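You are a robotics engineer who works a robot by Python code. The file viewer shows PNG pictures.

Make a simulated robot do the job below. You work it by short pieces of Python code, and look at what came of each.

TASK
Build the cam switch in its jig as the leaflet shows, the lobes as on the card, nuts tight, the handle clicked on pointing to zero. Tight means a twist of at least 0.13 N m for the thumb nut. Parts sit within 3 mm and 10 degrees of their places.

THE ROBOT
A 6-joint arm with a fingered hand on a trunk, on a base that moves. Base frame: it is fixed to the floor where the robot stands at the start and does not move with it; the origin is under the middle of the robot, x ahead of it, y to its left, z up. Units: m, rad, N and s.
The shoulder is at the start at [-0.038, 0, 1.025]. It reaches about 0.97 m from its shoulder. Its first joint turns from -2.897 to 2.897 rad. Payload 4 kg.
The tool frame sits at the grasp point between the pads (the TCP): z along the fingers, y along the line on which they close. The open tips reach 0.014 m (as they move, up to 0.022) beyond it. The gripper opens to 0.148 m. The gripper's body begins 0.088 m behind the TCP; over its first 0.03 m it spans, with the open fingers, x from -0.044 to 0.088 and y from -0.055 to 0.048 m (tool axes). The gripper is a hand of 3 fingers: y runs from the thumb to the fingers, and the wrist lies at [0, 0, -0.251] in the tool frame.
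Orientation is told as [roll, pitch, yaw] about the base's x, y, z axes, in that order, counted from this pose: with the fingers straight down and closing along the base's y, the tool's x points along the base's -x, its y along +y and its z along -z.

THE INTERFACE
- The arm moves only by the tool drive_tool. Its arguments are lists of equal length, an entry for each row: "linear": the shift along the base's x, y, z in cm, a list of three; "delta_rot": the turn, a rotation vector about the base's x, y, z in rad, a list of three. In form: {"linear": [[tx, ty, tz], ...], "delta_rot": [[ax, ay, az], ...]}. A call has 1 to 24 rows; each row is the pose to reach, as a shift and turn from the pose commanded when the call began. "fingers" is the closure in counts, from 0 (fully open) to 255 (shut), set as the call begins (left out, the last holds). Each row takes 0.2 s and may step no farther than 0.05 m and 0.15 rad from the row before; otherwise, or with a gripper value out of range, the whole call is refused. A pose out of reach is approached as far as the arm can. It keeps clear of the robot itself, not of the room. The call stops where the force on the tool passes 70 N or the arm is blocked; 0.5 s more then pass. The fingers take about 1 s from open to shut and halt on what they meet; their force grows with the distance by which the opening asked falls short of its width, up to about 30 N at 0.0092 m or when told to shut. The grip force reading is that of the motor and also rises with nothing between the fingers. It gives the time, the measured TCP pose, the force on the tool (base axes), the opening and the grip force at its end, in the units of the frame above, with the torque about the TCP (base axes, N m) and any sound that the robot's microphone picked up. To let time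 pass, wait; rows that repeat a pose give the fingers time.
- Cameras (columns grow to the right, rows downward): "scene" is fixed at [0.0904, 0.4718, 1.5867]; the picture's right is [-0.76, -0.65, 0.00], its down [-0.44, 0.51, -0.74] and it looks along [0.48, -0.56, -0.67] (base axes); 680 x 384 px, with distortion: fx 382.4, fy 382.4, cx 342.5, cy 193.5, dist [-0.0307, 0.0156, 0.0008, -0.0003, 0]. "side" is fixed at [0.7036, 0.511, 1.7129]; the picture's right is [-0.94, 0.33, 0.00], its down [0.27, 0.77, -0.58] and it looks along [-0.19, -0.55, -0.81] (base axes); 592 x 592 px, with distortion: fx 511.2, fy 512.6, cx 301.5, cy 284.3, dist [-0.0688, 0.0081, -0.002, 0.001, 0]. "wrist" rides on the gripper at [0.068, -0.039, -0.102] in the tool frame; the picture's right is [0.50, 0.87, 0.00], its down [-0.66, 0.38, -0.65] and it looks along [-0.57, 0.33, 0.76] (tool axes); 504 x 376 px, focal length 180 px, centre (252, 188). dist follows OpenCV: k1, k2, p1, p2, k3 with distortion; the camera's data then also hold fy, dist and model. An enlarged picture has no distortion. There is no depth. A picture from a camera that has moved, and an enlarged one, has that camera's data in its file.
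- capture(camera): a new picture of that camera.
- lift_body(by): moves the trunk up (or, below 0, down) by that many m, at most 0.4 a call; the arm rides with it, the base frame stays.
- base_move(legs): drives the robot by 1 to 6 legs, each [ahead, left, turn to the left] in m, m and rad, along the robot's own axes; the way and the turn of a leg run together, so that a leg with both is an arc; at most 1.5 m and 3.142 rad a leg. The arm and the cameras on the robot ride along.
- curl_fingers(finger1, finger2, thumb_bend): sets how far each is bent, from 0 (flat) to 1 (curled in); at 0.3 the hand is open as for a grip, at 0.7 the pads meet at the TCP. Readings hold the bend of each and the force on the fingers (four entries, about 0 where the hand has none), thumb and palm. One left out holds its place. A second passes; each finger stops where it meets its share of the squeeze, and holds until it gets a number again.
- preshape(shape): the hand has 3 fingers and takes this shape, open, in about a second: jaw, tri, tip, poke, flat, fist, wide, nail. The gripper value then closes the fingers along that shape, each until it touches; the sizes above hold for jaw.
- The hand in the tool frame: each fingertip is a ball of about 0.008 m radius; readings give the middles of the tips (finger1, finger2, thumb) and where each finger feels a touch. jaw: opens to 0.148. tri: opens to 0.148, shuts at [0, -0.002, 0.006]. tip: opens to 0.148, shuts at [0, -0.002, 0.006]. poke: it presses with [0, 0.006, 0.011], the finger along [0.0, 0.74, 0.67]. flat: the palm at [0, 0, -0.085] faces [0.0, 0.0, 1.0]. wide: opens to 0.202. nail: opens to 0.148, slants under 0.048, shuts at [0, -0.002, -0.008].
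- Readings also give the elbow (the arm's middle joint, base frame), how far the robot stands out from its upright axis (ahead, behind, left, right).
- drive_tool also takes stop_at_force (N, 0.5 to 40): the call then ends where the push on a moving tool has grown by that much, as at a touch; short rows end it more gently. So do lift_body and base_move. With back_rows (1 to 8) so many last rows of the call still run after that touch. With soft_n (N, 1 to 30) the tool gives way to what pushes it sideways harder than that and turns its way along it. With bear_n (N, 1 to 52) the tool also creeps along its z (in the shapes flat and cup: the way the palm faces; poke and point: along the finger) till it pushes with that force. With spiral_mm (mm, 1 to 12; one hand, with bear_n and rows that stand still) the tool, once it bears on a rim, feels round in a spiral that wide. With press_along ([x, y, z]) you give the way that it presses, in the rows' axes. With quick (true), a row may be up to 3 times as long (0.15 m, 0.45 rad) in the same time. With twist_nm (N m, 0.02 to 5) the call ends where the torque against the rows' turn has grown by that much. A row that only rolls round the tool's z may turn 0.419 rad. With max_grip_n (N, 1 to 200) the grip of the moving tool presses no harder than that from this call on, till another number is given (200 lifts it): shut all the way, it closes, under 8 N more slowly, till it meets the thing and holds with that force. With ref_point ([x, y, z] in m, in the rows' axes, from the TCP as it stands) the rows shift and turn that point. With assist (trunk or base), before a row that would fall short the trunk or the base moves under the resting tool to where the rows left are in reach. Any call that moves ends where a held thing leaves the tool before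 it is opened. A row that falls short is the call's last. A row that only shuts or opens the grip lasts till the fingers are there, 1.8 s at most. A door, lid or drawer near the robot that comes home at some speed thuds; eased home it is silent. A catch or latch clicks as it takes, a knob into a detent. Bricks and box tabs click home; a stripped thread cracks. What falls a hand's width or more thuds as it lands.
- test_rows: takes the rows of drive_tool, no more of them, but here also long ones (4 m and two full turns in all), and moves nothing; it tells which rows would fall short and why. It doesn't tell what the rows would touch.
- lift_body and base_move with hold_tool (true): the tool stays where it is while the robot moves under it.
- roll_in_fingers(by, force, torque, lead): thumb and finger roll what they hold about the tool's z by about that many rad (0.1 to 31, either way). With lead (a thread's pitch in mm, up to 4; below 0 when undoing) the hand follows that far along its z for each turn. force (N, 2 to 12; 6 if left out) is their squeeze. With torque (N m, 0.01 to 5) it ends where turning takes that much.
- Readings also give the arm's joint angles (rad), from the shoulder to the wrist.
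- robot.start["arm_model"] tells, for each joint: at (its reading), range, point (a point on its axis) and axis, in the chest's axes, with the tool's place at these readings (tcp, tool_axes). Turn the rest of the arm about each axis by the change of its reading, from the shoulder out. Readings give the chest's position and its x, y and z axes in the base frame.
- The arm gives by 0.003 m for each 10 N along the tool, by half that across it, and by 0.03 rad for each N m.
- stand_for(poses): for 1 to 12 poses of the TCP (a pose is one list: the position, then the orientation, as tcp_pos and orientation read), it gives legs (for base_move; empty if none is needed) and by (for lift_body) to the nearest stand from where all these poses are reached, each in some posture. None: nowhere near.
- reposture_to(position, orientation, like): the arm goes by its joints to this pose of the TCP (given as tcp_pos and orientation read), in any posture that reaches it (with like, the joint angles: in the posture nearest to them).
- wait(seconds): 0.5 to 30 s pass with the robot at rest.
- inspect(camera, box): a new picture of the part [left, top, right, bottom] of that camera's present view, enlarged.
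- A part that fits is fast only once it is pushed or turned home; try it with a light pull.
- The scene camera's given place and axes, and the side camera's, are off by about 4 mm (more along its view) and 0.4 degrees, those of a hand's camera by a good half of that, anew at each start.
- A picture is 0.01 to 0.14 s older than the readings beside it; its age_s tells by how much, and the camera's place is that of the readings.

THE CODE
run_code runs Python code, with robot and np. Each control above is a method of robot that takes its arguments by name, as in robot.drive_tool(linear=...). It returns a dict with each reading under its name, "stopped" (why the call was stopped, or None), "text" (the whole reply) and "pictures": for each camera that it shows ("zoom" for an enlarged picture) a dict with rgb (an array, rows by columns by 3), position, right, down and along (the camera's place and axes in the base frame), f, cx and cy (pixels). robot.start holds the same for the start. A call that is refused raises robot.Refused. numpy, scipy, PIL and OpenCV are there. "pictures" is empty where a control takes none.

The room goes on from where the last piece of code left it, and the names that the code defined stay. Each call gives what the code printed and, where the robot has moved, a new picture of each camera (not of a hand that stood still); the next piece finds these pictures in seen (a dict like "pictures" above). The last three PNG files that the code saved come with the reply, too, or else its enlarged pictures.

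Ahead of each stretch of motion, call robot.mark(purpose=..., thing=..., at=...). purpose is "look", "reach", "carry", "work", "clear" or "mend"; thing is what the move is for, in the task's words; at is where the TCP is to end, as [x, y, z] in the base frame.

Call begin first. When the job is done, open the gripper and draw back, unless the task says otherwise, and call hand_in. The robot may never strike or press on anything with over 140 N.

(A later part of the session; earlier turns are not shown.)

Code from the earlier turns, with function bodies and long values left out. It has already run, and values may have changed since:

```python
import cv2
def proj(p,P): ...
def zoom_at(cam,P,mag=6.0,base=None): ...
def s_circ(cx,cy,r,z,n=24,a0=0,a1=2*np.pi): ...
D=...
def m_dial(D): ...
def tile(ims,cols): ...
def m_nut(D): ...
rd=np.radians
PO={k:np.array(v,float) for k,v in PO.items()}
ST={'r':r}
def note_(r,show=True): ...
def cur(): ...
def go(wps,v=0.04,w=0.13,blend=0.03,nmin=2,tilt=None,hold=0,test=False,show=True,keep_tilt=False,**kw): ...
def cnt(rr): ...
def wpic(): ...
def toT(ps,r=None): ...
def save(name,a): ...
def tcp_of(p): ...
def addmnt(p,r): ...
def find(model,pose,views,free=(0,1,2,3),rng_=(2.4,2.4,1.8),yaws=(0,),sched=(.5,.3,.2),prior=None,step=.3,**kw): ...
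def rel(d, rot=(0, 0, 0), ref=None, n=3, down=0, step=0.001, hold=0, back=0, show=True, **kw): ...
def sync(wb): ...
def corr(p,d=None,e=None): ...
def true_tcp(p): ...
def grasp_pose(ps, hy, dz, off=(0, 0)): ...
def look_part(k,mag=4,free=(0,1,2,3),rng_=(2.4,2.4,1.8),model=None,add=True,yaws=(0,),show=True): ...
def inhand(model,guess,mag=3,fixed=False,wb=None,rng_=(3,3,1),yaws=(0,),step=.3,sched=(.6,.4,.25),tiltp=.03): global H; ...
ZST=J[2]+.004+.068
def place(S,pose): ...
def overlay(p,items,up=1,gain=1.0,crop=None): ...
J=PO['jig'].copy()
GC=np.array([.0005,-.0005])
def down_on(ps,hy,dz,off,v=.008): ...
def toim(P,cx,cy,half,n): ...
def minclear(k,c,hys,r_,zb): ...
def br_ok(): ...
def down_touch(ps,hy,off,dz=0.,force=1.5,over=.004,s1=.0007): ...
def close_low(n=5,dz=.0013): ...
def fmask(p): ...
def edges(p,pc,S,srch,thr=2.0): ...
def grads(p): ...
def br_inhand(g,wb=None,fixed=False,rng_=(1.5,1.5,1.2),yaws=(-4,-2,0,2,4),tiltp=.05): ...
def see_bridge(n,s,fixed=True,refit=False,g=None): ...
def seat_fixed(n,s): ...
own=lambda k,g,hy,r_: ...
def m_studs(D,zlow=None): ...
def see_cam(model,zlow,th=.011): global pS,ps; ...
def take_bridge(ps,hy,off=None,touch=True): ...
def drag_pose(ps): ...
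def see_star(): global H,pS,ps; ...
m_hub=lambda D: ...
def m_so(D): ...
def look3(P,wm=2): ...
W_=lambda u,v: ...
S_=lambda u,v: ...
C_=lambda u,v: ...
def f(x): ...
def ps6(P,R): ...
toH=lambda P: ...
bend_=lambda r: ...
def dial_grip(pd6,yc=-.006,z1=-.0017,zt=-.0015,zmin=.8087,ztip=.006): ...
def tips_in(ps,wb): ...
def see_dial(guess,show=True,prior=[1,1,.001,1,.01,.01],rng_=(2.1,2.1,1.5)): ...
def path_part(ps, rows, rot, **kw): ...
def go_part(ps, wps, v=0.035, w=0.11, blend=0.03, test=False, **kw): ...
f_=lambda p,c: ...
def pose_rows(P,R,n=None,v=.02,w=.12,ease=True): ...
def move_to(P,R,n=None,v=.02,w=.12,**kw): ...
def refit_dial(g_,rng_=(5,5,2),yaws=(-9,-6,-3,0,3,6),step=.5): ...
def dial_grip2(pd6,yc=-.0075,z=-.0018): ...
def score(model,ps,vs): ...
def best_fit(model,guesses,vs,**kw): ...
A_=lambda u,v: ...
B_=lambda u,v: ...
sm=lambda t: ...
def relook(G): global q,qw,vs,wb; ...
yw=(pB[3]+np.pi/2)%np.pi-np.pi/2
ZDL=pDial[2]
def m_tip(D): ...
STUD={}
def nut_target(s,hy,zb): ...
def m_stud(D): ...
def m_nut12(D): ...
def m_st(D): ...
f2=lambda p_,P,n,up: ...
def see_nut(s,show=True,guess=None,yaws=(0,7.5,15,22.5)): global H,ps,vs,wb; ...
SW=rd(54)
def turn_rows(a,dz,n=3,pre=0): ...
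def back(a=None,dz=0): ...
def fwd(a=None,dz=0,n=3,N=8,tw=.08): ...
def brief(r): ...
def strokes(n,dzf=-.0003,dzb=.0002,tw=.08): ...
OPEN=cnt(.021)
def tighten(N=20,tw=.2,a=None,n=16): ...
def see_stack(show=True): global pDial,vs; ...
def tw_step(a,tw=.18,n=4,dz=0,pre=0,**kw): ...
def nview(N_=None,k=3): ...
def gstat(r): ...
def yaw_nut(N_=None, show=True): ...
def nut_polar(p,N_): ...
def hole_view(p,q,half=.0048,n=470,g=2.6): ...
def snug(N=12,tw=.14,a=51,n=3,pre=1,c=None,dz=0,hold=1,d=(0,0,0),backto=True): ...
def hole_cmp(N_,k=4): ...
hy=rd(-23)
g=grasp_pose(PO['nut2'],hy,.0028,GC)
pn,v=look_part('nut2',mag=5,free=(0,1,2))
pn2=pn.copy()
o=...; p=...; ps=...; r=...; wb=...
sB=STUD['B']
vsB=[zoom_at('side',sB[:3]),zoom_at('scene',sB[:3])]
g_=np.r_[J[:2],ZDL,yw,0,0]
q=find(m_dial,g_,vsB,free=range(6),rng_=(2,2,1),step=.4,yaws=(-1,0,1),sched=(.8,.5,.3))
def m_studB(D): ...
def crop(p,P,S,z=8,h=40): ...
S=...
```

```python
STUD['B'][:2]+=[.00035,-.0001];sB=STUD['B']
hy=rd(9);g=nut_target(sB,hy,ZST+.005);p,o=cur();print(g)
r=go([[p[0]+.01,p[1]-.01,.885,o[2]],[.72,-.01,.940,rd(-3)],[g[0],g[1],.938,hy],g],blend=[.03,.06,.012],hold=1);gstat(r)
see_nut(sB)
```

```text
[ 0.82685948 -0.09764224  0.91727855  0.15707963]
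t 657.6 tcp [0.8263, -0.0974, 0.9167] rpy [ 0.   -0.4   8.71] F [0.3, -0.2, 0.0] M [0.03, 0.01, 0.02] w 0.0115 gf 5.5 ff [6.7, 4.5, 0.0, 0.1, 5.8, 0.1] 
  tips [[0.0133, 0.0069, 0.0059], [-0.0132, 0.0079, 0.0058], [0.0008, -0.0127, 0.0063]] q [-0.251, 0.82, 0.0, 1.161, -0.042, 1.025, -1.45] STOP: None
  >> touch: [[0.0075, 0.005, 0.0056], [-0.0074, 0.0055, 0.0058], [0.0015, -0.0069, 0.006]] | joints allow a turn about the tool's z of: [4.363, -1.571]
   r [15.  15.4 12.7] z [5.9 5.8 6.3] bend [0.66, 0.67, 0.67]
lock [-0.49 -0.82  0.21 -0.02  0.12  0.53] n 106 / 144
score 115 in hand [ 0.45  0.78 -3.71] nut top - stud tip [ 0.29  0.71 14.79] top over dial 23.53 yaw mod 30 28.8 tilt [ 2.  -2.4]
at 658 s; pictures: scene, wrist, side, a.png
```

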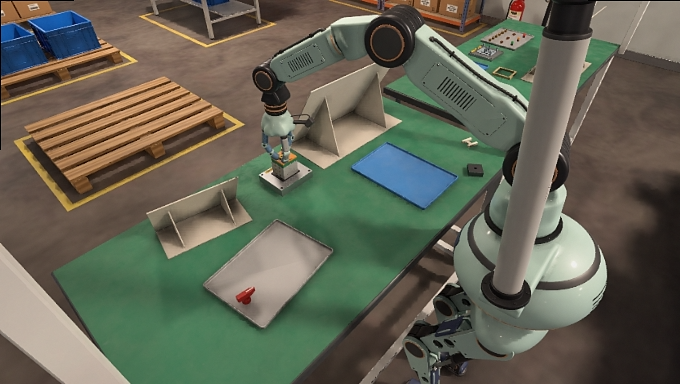

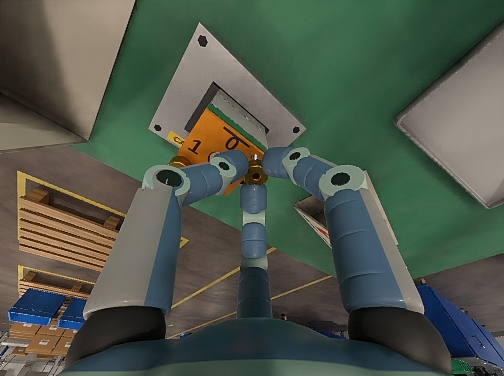

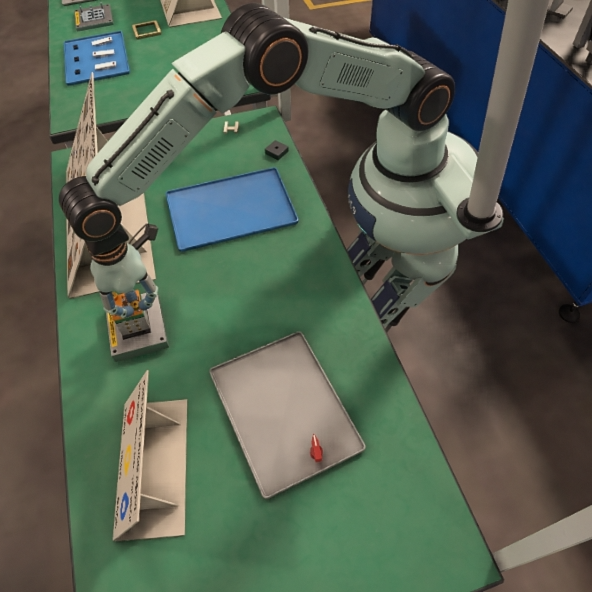

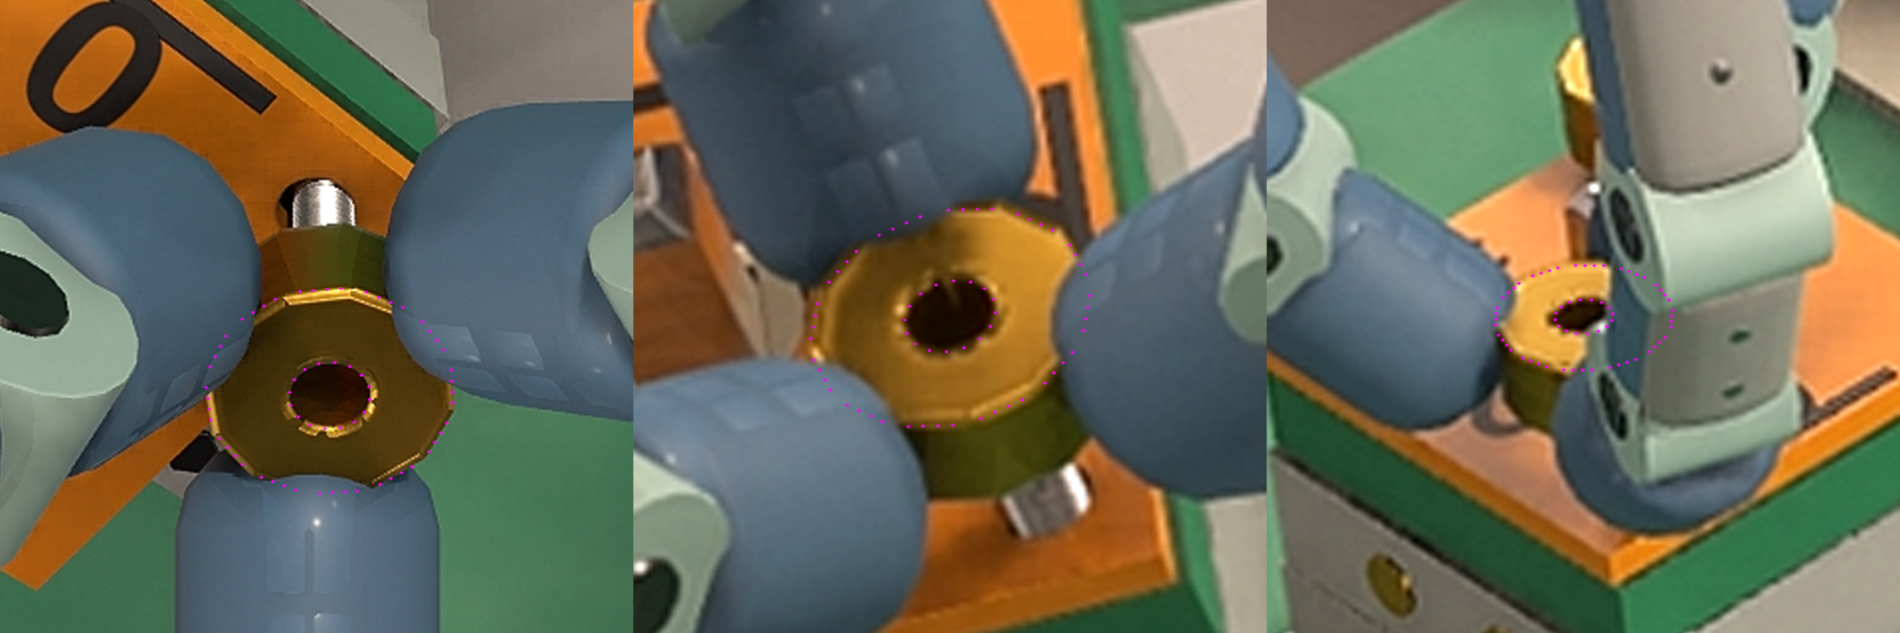

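```python
d=np.r_[sB[:2]-ps[:2],0]+[-.0001,-.0001,0]
r=rel(d+[0,0,-.001],n=2,down=.0086,step=.001,stop_at_force=2.2);gstat(r)
see_nut(sB);print(true_tcp(wb))
```

```text
t 660.2 tcp [0.8264, -0.0975, 0.9077] rpy [-0.11 -0.34  8.77] F [-1.2, -0.8, -0.7] M [-0.01, -0.03, 0.01] w 0.0105 gf 6.3 ff [4.8, 3.9, 0.0, 0.0, 3.3, 0.0] 
  tips [[0.0105, 0.0058, 0.0058], [-0.0102, 0.0058, 0.0044], [0.0, -0.0101, 0.0054]] q [-0.251, 0.831, 0.0, 1.169, -0.042, 1.007, -1.45] STOP: None
  >> touch: [[0.0082, 0.0047, 0.006], [-0.007, 0.005, 0.0045], [0.0006, -0.0068, 0.0056]] | joints allow a turn about the tool's z of: [4.363, -1.571]
   r [12.  11.7 10.1] z [5.8 4.4 5.4] bend [0.68, 0.68, 0.68]
lock [ 0.84 -0.66  0.34  0.01 -0.01 -0.16] n 101 / 144
score 90 in hand [ 0.79  0.87 -3.22] nut top - stud tip [0.07 0.17 6.48] top over dial 15.22 yaw mod 30 1.7 tilt [ 1.5 -1.4]
{'tcp_pos': array([ 0.82571314, -0.09857328,  0.90739138]), 'orientation': array([ 0.00017102, -0.00519015,  0.15350734])}
at 660 s; pictures: scene, wrist, side, a.png
```

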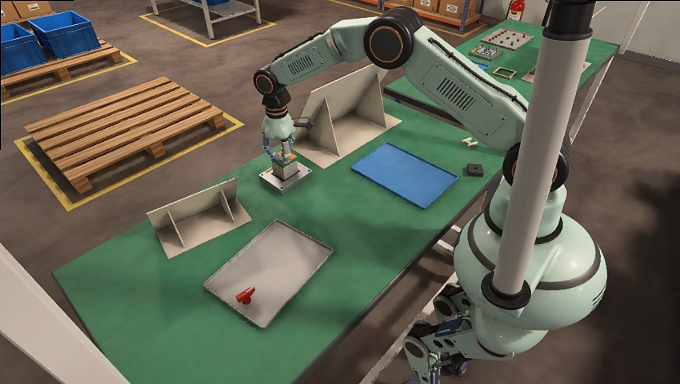

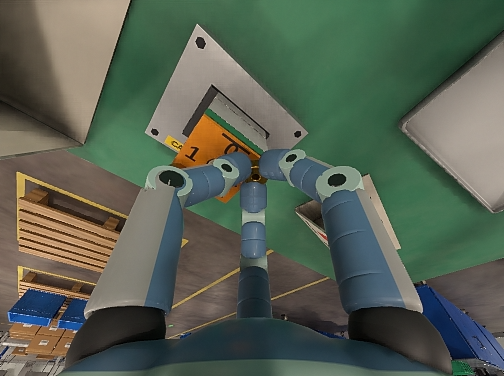

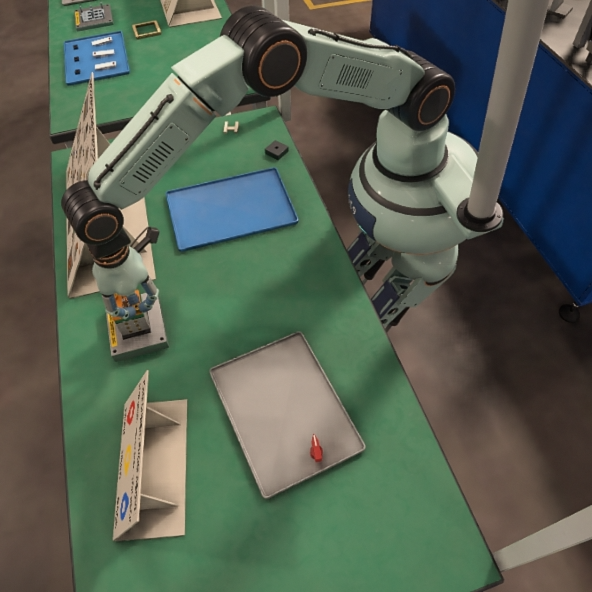

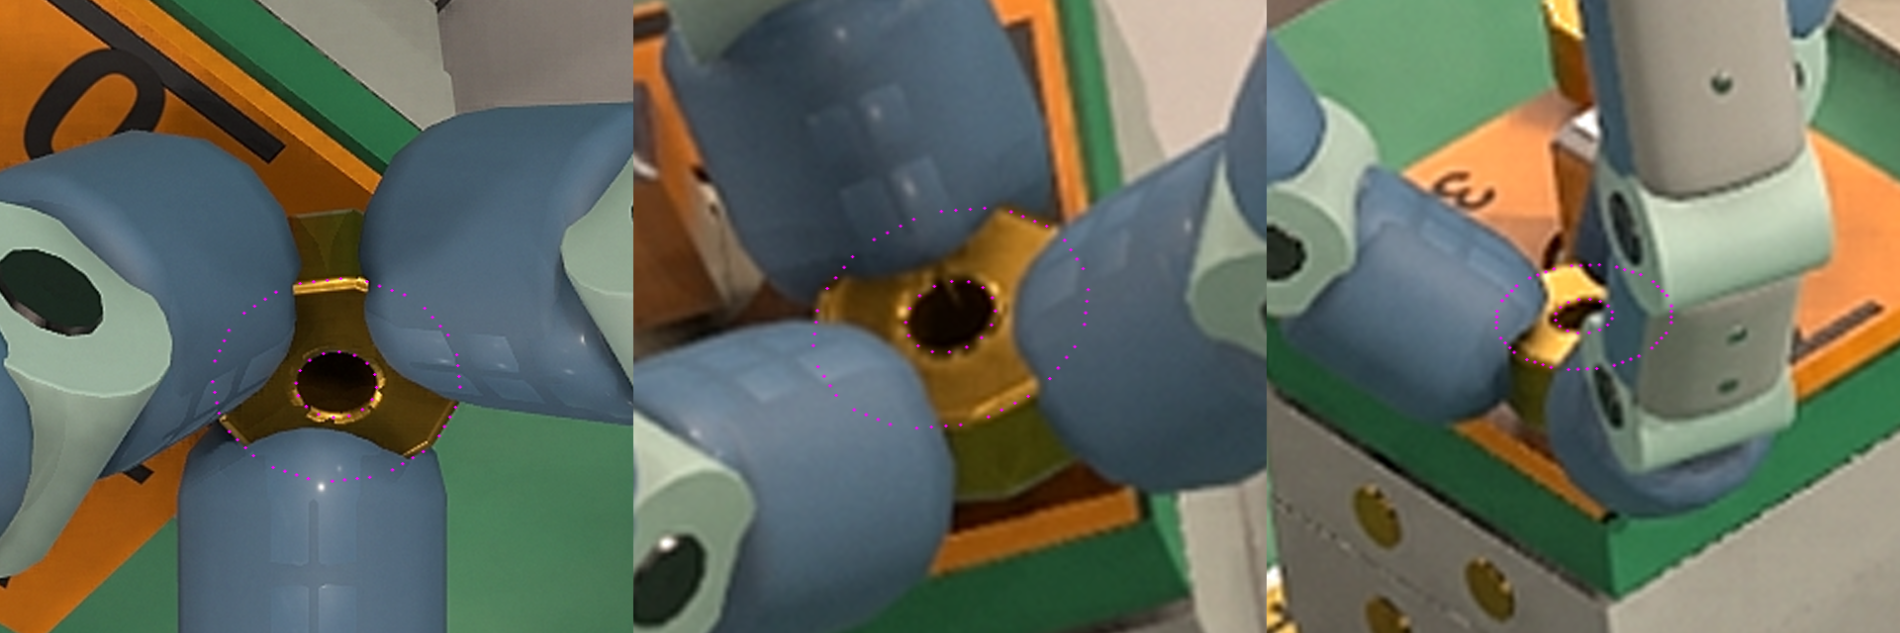

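```python
NB=np.r_[sB[:2],ZDL+.0118]
robot.mark(purpose="work",thing="second thumb nut",at=[float(sB[0]),float(sB[1]),0.9045])
t=true_tcp(wb)['tcp_pos'];d=np.r_[(ps[:2]+sB[:2])/2-t[:2],0];print(d)
r=fwd(rd(52.4),dz=-.0005);brief(r)
rows=turn_rows(SW,-.0008);rows['linear']=(np.array(rows['linear'])+d*100).tolist()
r=robot.drive_tool(**rows,fingers=OPEN);ST['yaw']+=SW;note_(r,False);brief(r)
r=strokes(7,-.0003,.0002)
see_nut(sB,guess=np.r_[sB[:2],ZDL+.0145,0,0,0]);print(true_tcp(wb))
```

```text
[0.00062985 0.00089685 0.        ]
t 661.5 z 0.9075 yaw -43.1 F [-2.2, 1.9, 0.9] M [0.03, -0.01, 0.03] ff [8.4, 4.9, 0.1, 0.0, 6.0, 0.0] 
t 662.6 z 0.9042 yaw 10.8 F [0.9, 0.9, -0.1] M [0.02, 0.01, -0.02] ff [0.0, 0.0, 0.0, 0.0, 0.1, 0.1] 
t 664.7 z 0.9037 yaw -43.4 F [-1.8, -0.7, -0.3] M [0.0, 0.01, -0.02] ff [7.1, 5.9, 0.0, 0.0, 6.2, 0.0] 
t 667.3 z 0.9039 yaw -43.5 F [-2.4, -1.2, 0.9] M [-0.01, 0.06, 0.06] ff [7.7, 6.1, 0.1, 0.0, 8.5, 0.1] 
t 670.0 z 0.9042 yaw -43.4 F [-3.0, -1.5, -0.1] M [-0.03, -0.02, 0.0] ff [7.0, 6.8, 0.1, 0.0, 7.7, 0.1] 
t 673.0 z 0.9038 yaw -43.3 F [-2.7, -1.3, -0.1] M [0.02, 0.03, 0.06] ff [7.7, 6.5, 0.1, 0.0, 7.9, 0.1] 
t 675.8 z 0.9049 yaw -43.5 F [-1.4, -1.5, 0.0] M [0.0, 0.02, 0.03] ff [7.7, 5.9, 0.0, 0.0, 8.0, 0.1] 
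t 678.9 z 0.9031 yaw -43.6 F [-0.7, -0.1, 0.3] M [0.0, 0.02, 0.02] ff [8.5, 5.6, 0.0, 0.0, 8.3, 0.1] 
t 681.8 z 0.9055 yaw -43.6 F [-2.0, 0.4, 2.4] M [0.0, 0.03, 0.03] ff [7.4, 6.4, 0.0, 0.0, 8.6, 0.0] 
lock [ 0.43 -1.07 -0.13  0.02  0.12 -0.28] n 108 / 144
score 164 in hand [-0.63  0.44 -1.83] nut top - stud tip [-0.12  0.58  5.75] top over dial 14.48 yaw mod 30 13.5 tilt [ 1.  -1.3]
{'tcp_pos': array([ 0.82687453, -0.0975012 ,  0.90528194]), 'orientation': array([-0.00091013, -0.00383529,  0.18345274])}
at 683 s; pictures: scene, wrist, side, a.png
```

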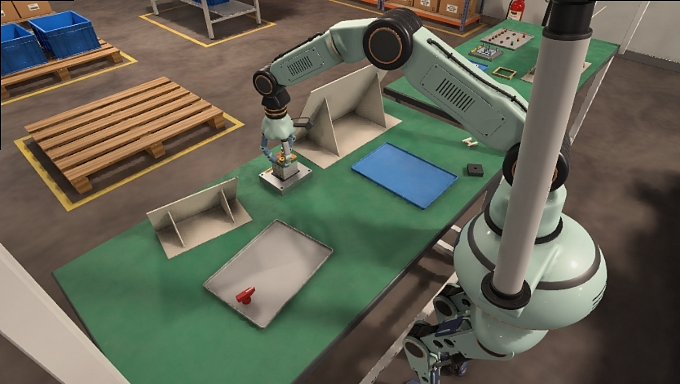

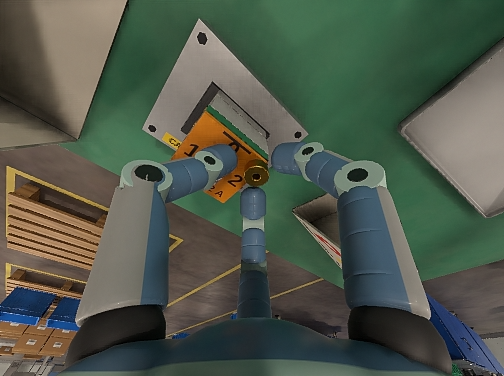

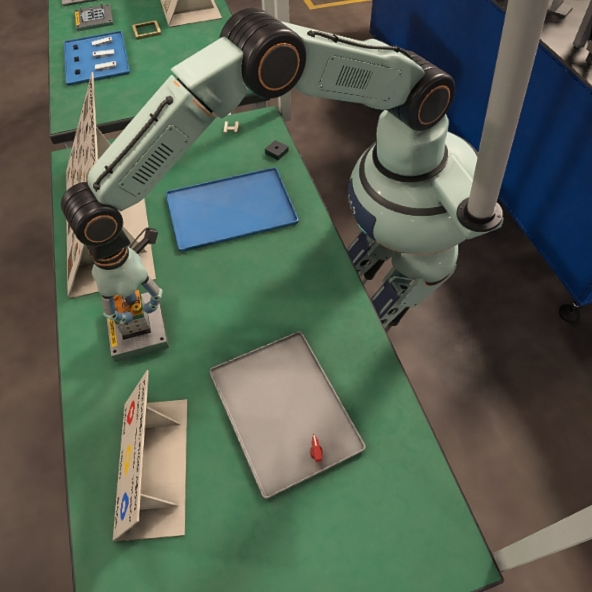

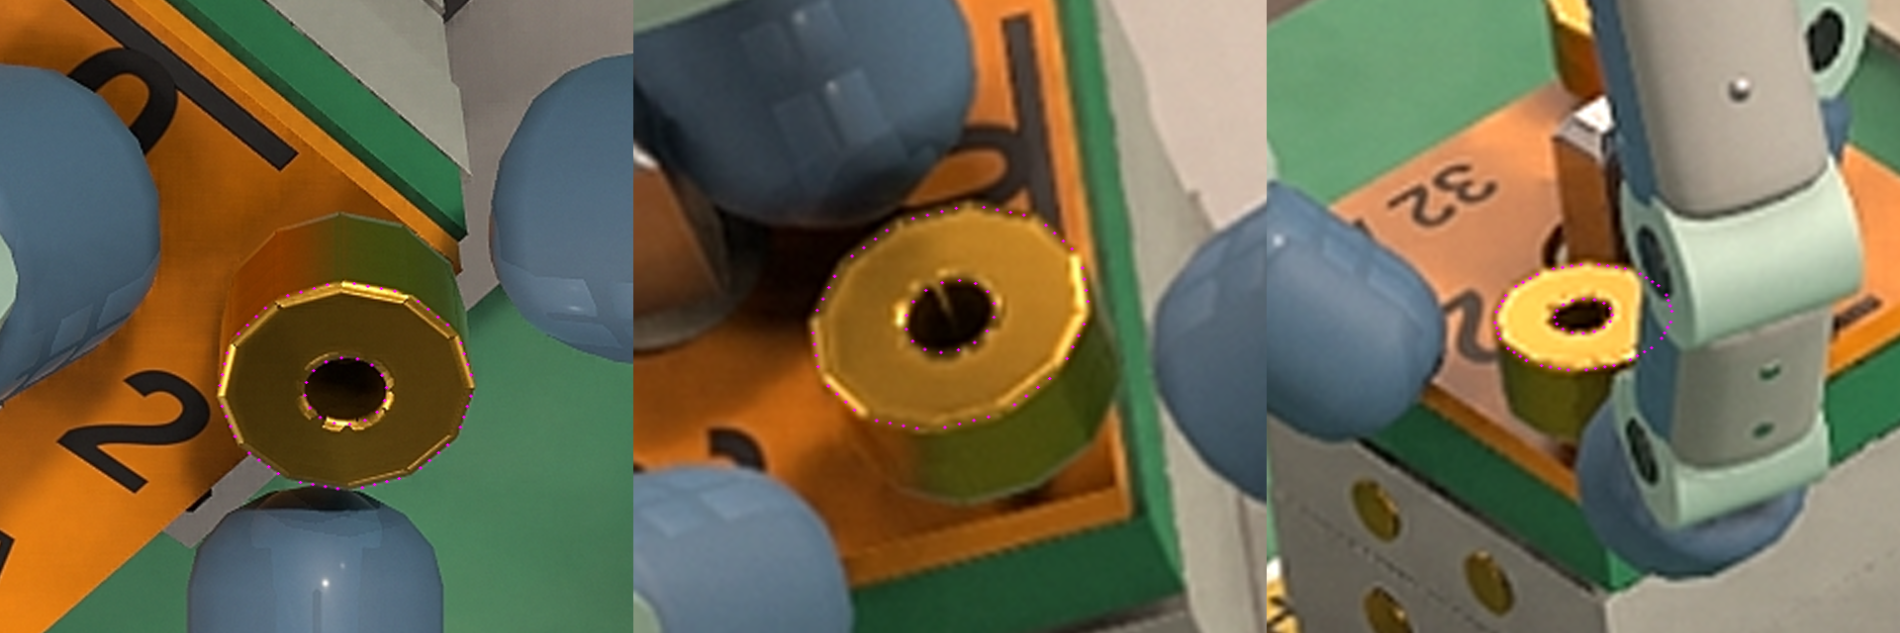

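```python
rows=turn_rows(-SW,-.0003,3,1);rows['linear']=(np.array(rows['linear'])+[-.07,-.03,0]).tolist()
r=robot.drive_tool(**rows,fingers=255,max_grip_n=8,twist_nm=.08);ST['yaw']-=SW;note_(r,False);brief(r)
if not r['stopped']:
    back(dz=.0002)
    r=strokes(17,-.0002,.00018)
if not r['stopped']:
    see_nut(sB,guess=np.r_[sB[:2],ZDL+.0128,0,0,0]);print(true_tcp(wb))
```

```text
t 684.6 z 0.9049 yaw -43.8 F [-1.3, -0.2, -0.8] M [0.0, -0.02, 0.03] ff [7.3, 7.3, 0.0, 0.1, 6.7, 0.0] 
t 687.7 z 0.9040 yaw -43.4 F [-1.6, 0.0, 0.2] M [0.02, -0.01, 0.04] ff [8.2, 6.1, 0.0, 0.1, 6.4, 0.0] 
t 690.4 z 0.9058 yaw -43.5 F [-2.1, -0.5, 1.7] M [-0.01, 0.01, 0.04] ff [8.2, 7.8, 0.1, 0.0, 7.5, 0.0] 
t 693.2 z 0.9034 yaw -43.4 F [-1.7, 0.4, 0.5] M [-0.04, 0.02, 0.02] ff [6.8, 6.5, 0.0, 0.0, 6.0, 0.0] 
t 696.3 z 0.9054 yaw -43.7 F [-1.7, 1.0, 0.9] M [0.03, 0.02, 0.02] ff [9.1, 7.0, 0.0, 0.1, 6.9, 0.0] 
t 699.4 z 0.9048 yaw -43.3 F [0.2, 0.6, 1.1] M [-0.01, 0.0, 0.01] ff [7.5, 6.2, 0.1, 0.0, 6.5, 0.0] 
t 702.6 z 0.9046 yaw -43.4 F [-0.4, 0.7, 0.3] M [0.02, 0.02, 0.0] ff [8.1, 6.4, 0.0, 0.1, 6.7, 0.0] 
t 705.7 z 0.9041 yaw -43.4 F [-0.9, -0.9, -0.6] M [0.02, 0.03, -0.02] ff [8.0, 5.4, 0.0, 0.0, 7.3, 0.0] 
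t 708.8 z 0.9054 yaw -43.5 F [-2.4, 1.8, 1.1] M [0.03, 0.03, 0.03] ff [8.2, 7.0, 0.1, 0.0, 6.1, 0.0] 
t 711.9 z 0.9040 yaw -43.3 F [-1.3, 0.7, -0.5] M [0.0, -0.01, -0.01] ff [6.7, 6.7, 0.1, 0.0, 6.0, 0.1] 
t 714.7 z 0.9043 yaw -43.3 F [-1.6, 0.7, 0.8] M [0.02, -0.01, 0.01] ff [8.1, 6.9, 0.1, 0.0, 6.8, 0.0] 
t 717.8 z 0.9041 yaw -43.3 F [-0.8, 1.6, 1.0] M [0.02, -0.01, 0.02] ff [7.4, 6.0, 0.0, 0.0, 5.6, 0.1] 
t 720.6 z 0.9038 yaw -43.7 F [-0.4, 0.9, 0.8] M [-0.05, 0.03, 0.01] ff [6.9, 5.4, 0.1, 0.0, 6.2, 0.0] 
t 723.8 z 0.9034 yaw -43.5 F [-2.1, -0.4, 0.2] M [0.02, 0.01, 0.01] ff [7.1, 5.5, 0.0, 0.0, 7.2, 0.1] 
t 726.8 z 0.9046 yaw -43.7 F [-1.2, -0.8, -1.0] M [0.02, 0.05, 0.01] ff [8.8, 6.2, 0.1, 0.1, 7.6, 0.0] 
t 729.5 z 0.9036 yaw -43.4 F [-1.7, 0.0, 0.1] M [-0.01, 0.03, 0.03] ff [6.9, 6.2, 0.0, 0.1, 6.7, 0.0] 
t 732.6 z 0.9040 yaw -43.8 F [-2.7, 0.2, 0.1] M [0.04, -0.03, 0.01] ff [7.8, 5.8, 0.1, 0.0, 7.0, 0.0] 
t 735.8 z 0.9040 yaw -43.4 F [-2.2, -1.4, 0.2] M [-0.01, 0.02, 0.0] ff [8.0, 7.1, 0.1, 0.0, 7.6, 0.1] 
lock [ 0.39 -1.29  1.23 -0.05  0.13 -0.55] n 107 / 144
score 162 in hand [-0.14  0.3  -3.54] nut top - stud tip [-0.34 -0.21  4.23] top over dial 12.96 yaw mod 30 15.6 tilt [ 0.8 -0.9]
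{'tcp_pos': array([ 0.82614457, -0.0982349 ,  0.90546505]), 'orientation': array([-0.00261063, -0.00217156,  0.18649391])}
at 737 s; pictures: scene, wrist, side, a.png
```

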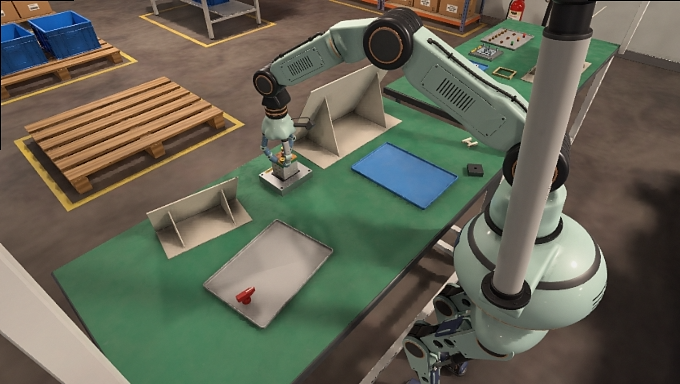

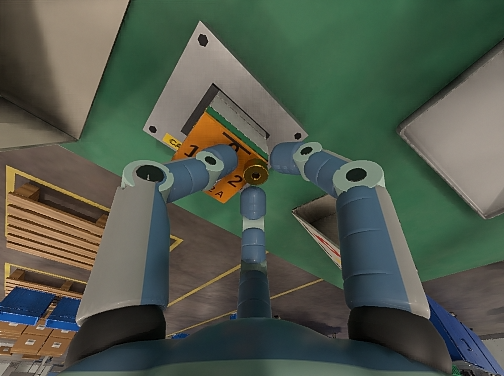

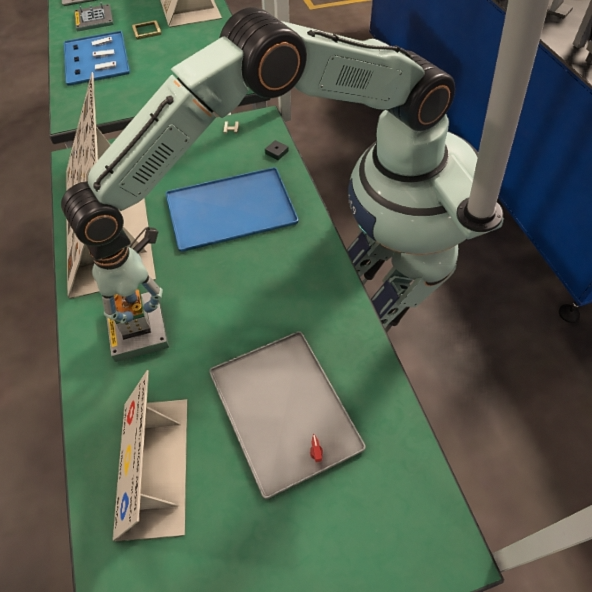

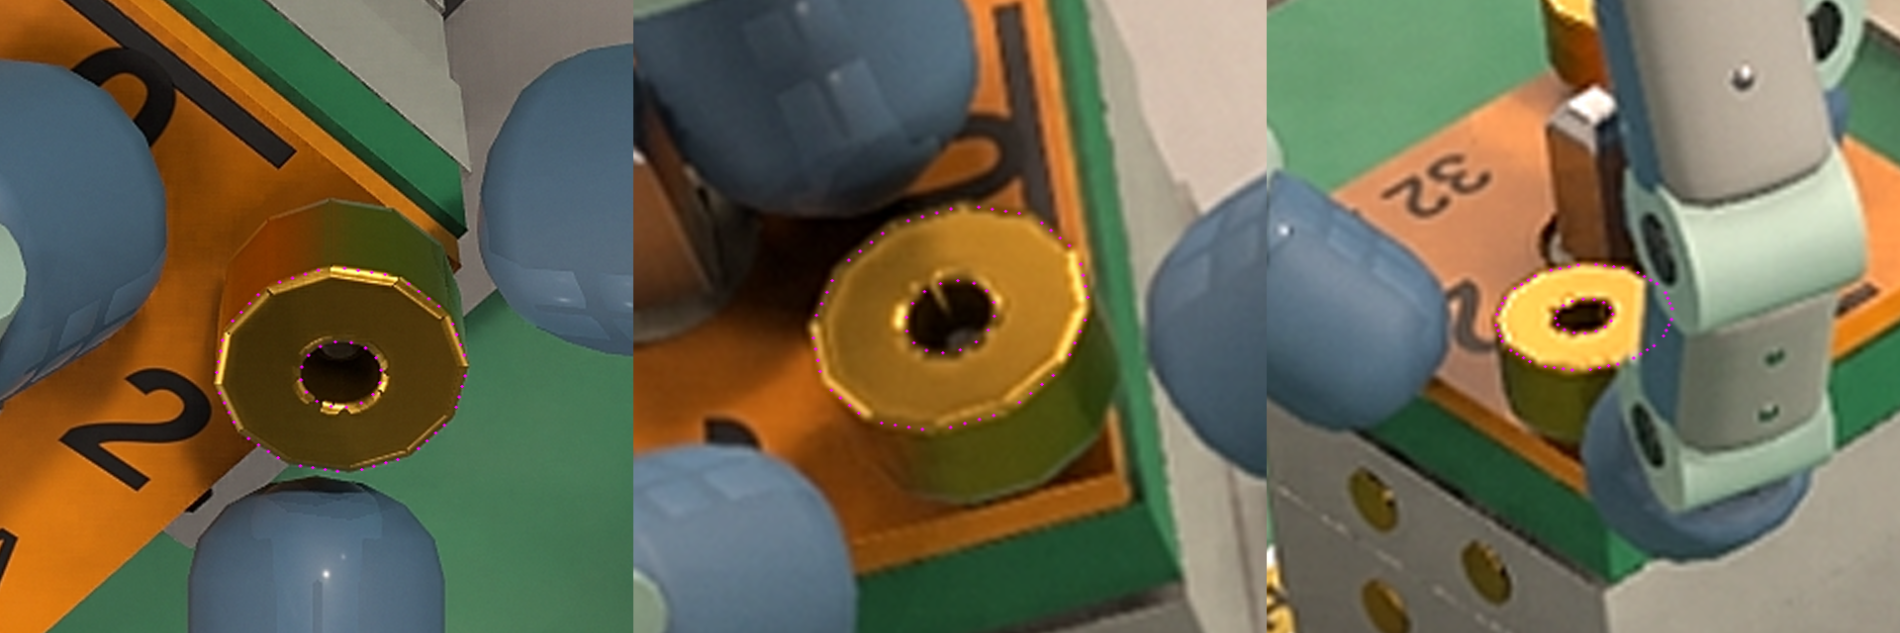

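```python
NV2=[];MS=[]
def snapB():
    wb=wpic();NV2.append(zoom_at('wrist',NB-[0,0,.006],5,wb))
snapB()
for i in range(18):
    rows=turn_rows(-SW,-.0002,3,1)
    if i==0: rows['linear']=(np.array(rows['linear'])+[-.04,0,-.03]).tolist()
    r=robot.drive_tool(**rows,fingers=255,max_grip_n=8,twist_nm=.07);note_(r,False);brief(r);MS.append(r['moment'][2]);ST['yaw']=r['orientation'][2]
    st=r['stopped']
    back(a=(rd(10.4)-r['orientation'][2]) if st else SW,dz=.00018);snapB()
    if st or (i>8 and np.mean(MS[-2:])>.075): break
see_nut(sB,guess=np.r_[sB[:2],ZDL+.012,0,0,0]);print(true_tcp(wb))
```

```text
t 738.5 z 0.9035 yaw -43.5 F [0.7, 0.4, 0.0] M [0.02, -0.02, 0.03] ff [7.6, 6.9, 0.0, 0.0, 7.5, 0.0] 
t 741.7 z 0.9040 yaw -43.6 F [0.4, -0.3, -0.1] M [-0.04, -0.01, 0.02] ff [4.5, 4.7, 0.0, 0.1, 4.8, 0.0] 
t 744.5 z 0.9030 yaw -43.5 F [-0.9, -0.1, 0.5] M [0.03, 0.03, -0.01] ff [7.2, 5.7, 0.0, 0.1, 6.2, 0.1] 
t 747.3 z 0.9030 yaw -43.5 F [-1.9, -1.6, 1.4] M [0.0, 0.0, 0.01] ff [7.3, 5.1, 0.0, 0.0, 7.5, 0.1] 
t 750.5 z 0.9034 yaw -43.5 F [0.0, -0.6, -0.6] M [-0.01, 0.02, 0.05] ff [7.2, 6.1, 0.0, 0.1, 6.5, 0.0] 
t 753.3 z 0.9037 yaw -43.5 F [-1.4, 2.2, -0.4] M [0.01, 0.04, 0.02] ff [7.9, 6.8, 0.1, 0.0, 5.6, 0.1] 
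t 756.2 z 0.9045 yaw -43.4 F [-2.2, 0.6, -0.1] M [0.02, 0.0, 0.01] ff [7.7, 7.7, 0.0, 0.0, 7.1, 0.1] 
t 759.1 z 0.9028 yaw -43.4 F [1.1, 0.1, 0.8] M [0.03, 0.01, 0.04] ff [5.9, 6.0, 0.0, 0.0, 6.7, 0.0] 
t 761.9 z 0.9024 yaw -43.4 F [-0.6, 0.8, -0.9] M [-0.07, 0.01, -0.01] ff [6.3, 4.4, 0.0, 0.0, 5.7, 0.1] 
t 764.7 z 0.9025 yaw -43.7 F [-1.6, 1.0, -0.5] M [0.08, 0.0, -0.01] ff [7.4, 6.3, 0.0, 0.0, 5.9, 0.0] 
t 767.9 z 0.9042 yaw -43.2 F [-1.3, 0.9, 0.1] M [0.0, 0.0, 0.04] ff [6.1, 5.7, 0.0, 0.1, 5.6, 0.1] 
t 770.8 z 0.9037 yaw -43.3 F [-0.9, -0.1, 1.2] M [0.01, 0.0, 0.03] ff [6.5, 3.4, 0.0, 0.0, 5.4, 0.1] 
t 774.0 z 0.9044 yaw -43.3 F [-2.2, 2.9, 1.1] M [-0.03, 0.0, 0.06] ff [5.4, 5.8, 0.0, 0.1, 3.7, 0.1] 
t 776.8 z 0.9048 yaw -43.5 F [-0.8, -0.5, 0.2] M [-0.03, 0.02, 0.1] ff [5.3, 5.3, 0.0, 0.0, 4.0, 0.1] 
lock [-0.42 -0.52 -0.64 -0.02  0.11  3.19] n 107 / 144
score 161 in hand [ 0.38  0.98 -3.8 ] nut top - stud tip [-0.18  0.39  3.46] top over dial 12.19 yaw mod 30 15.1 tilt [ 0.3 -1. ]
{'tcp_pos': array([ 0.82593794, -0.09838862,  0.90495454]), 'orientation': array([-0.0047184 ,  0.00157333,  0.1876005 ])}
at 778 s; pictures: scene, wrist, side, a.png
```

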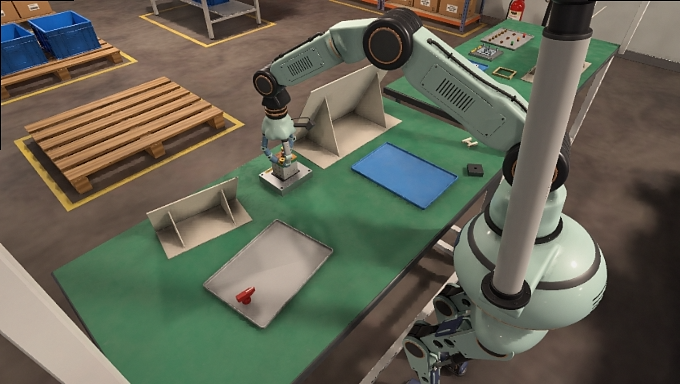

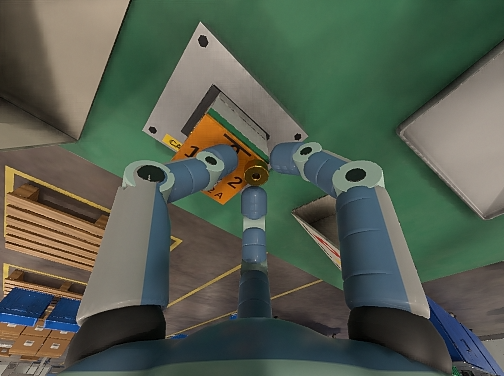

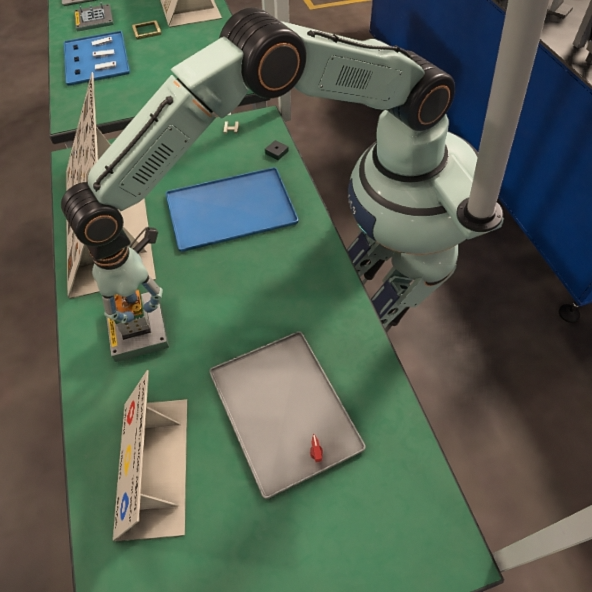

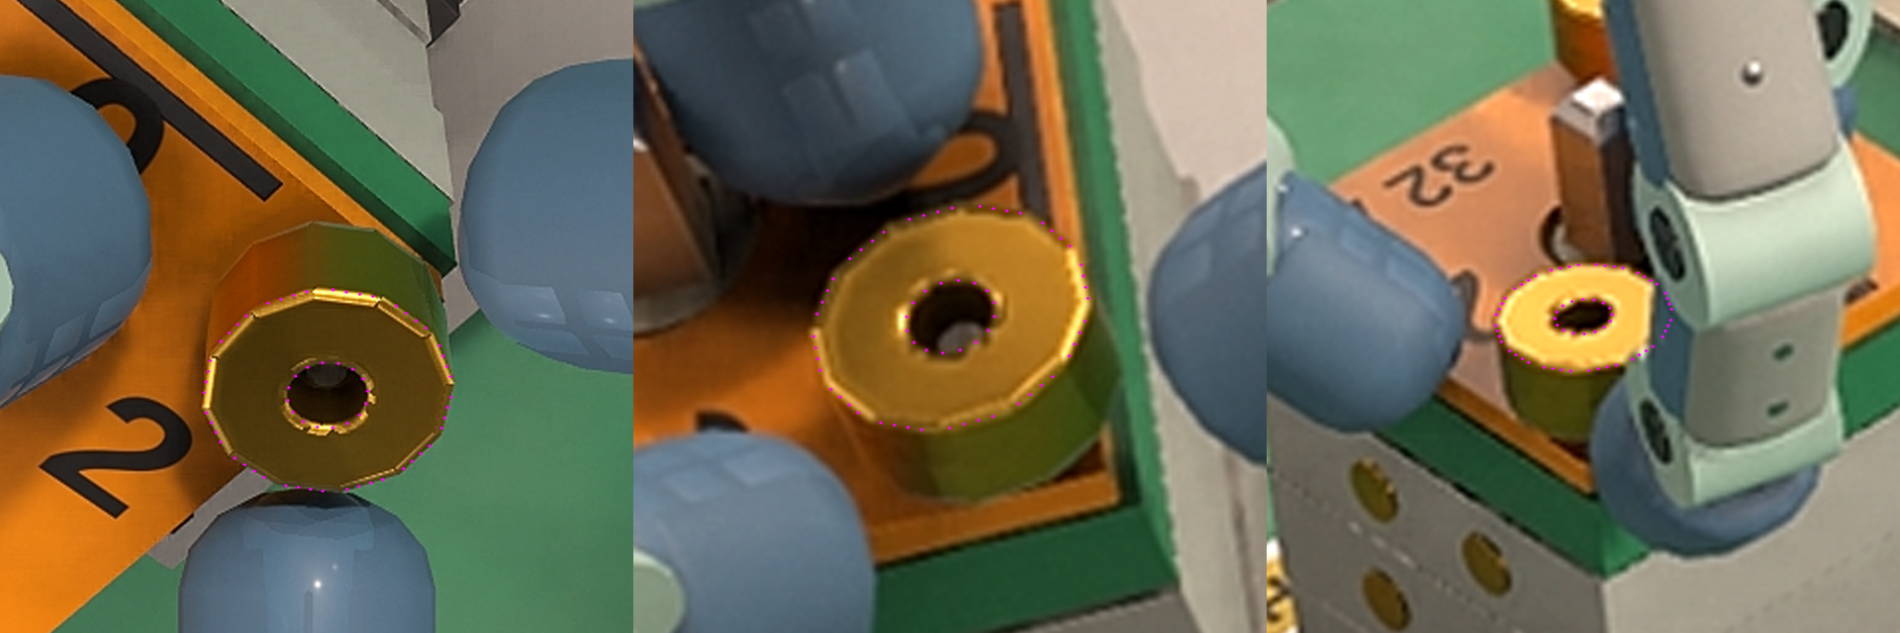

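```python
Q2=[];ims=[]
for p in NV2:
    q,_=nut_polar(p,NB+[0,0,.0005]);Q2.append(q);ims.append(hole_view(p,q,n=370,g=2.0))
ys=np.degrees([q[3] for q in Q2]);print((ys%30).round(1));print('turn mod 30',((-np.diff(ys))%30).round(1));print(MS)
save('a.png',tile(ims,5))
```

```text
[10.8 14.8  2.5  2.5 21.9  6.1  1.  22.7 22.3 21.4 26.2 13.9  9.5 18.6
 16.2]
turn mod 30 [26.  12.2  0.  10.6 15.8  5.1  8.2  0.4  1.  25.2 12.2  4.4 21.   2.4]
[0.03, 0.02, -0.01, 0.01, 0.05, 0.02, 0.01, 0.04, -0.01, -0.01, 0.04, 0.03, 0.06, 0.1]
at 778 s; pictures: a.png
```

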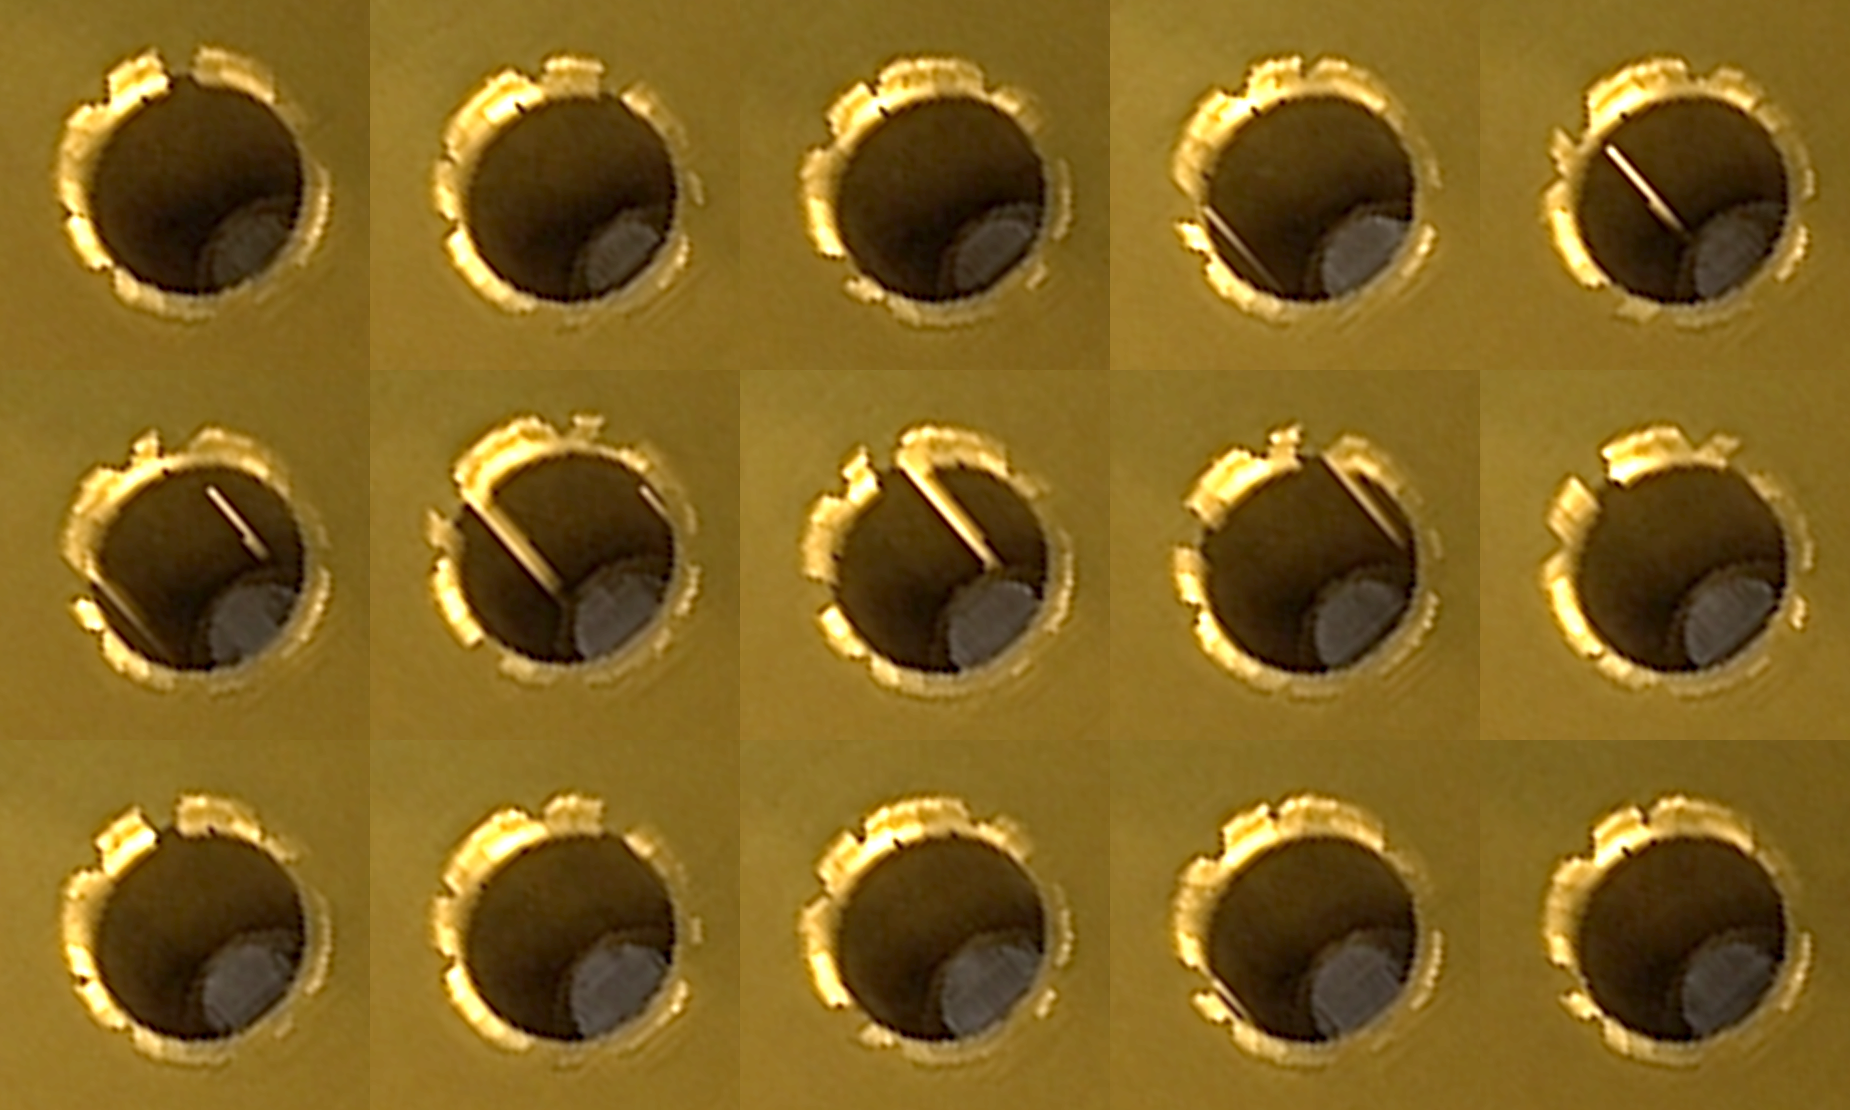

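```python
def seeB(k=4):
    snapB();q,_=nut_polar(NV2[-1],NB+[0,0,.0003]);Q2.append(q)
    print('yaw mod 30',(np.degrees([q[3] for q in Q2[-k:]])%30).round(1),'in hand',(toT(q,tcp_of(corr(NV2[-1])))[0]*1e3).round(2))
    save('a.png',tile([hole_view(p,q,g=2.0) for p,q in zip(NV2[-k:],Q2[-k:])],4))
r=snug(12,.15,d=(0,.0006,-.0004),pre=1)
seeB()
```

```text
t 779.8 tcp [0.8246, -0.0968, 0.904] rpy [ -0.4    0.   -40.28] F [-0.9, 0.2, 0.3] M [-0.01, 0.02, 0.09] w 0.0127 gf 12.0 ff [11.8, 12.4, 0.0, 0.1, 10.2, 0.0] 
  tips [[0.0124, 0.0034, 0.0048], [-0.0102, 0.0082, 0.0046], [-0.0001, -0.0116, 0.0052]] q [-0.253, 0.843, 0.0, 1.157, -0.044, 1.019, -0.592] STOP: None
  >> touch: [[0.0074, 0.004, 0.005], [-0.0064, 0.005, 0.0046], [0.0, -0.0082, 0.0053]] | joints allow a turn about the tool's z of: [3.491, -2.269]
   r [12.9 13.1 11.6] z [4.8 4.6 5.2] bend [0.68, 0.68, 0.67]
t 781.7 z 0.9030 yaw 10.7 F [0.1, 0.1, -0.9] M [-0.02, 0.02, 0.01] ff [0.0, 0.0, 0.0, 0.0, 0.0, 0.0] 
yaw mod 30 [ 9.5 18.6 16.2 13.3] in hand [-2.8  -0.12  2.42]
at 782 s; pictures: scene, wrist, side, a.png
```

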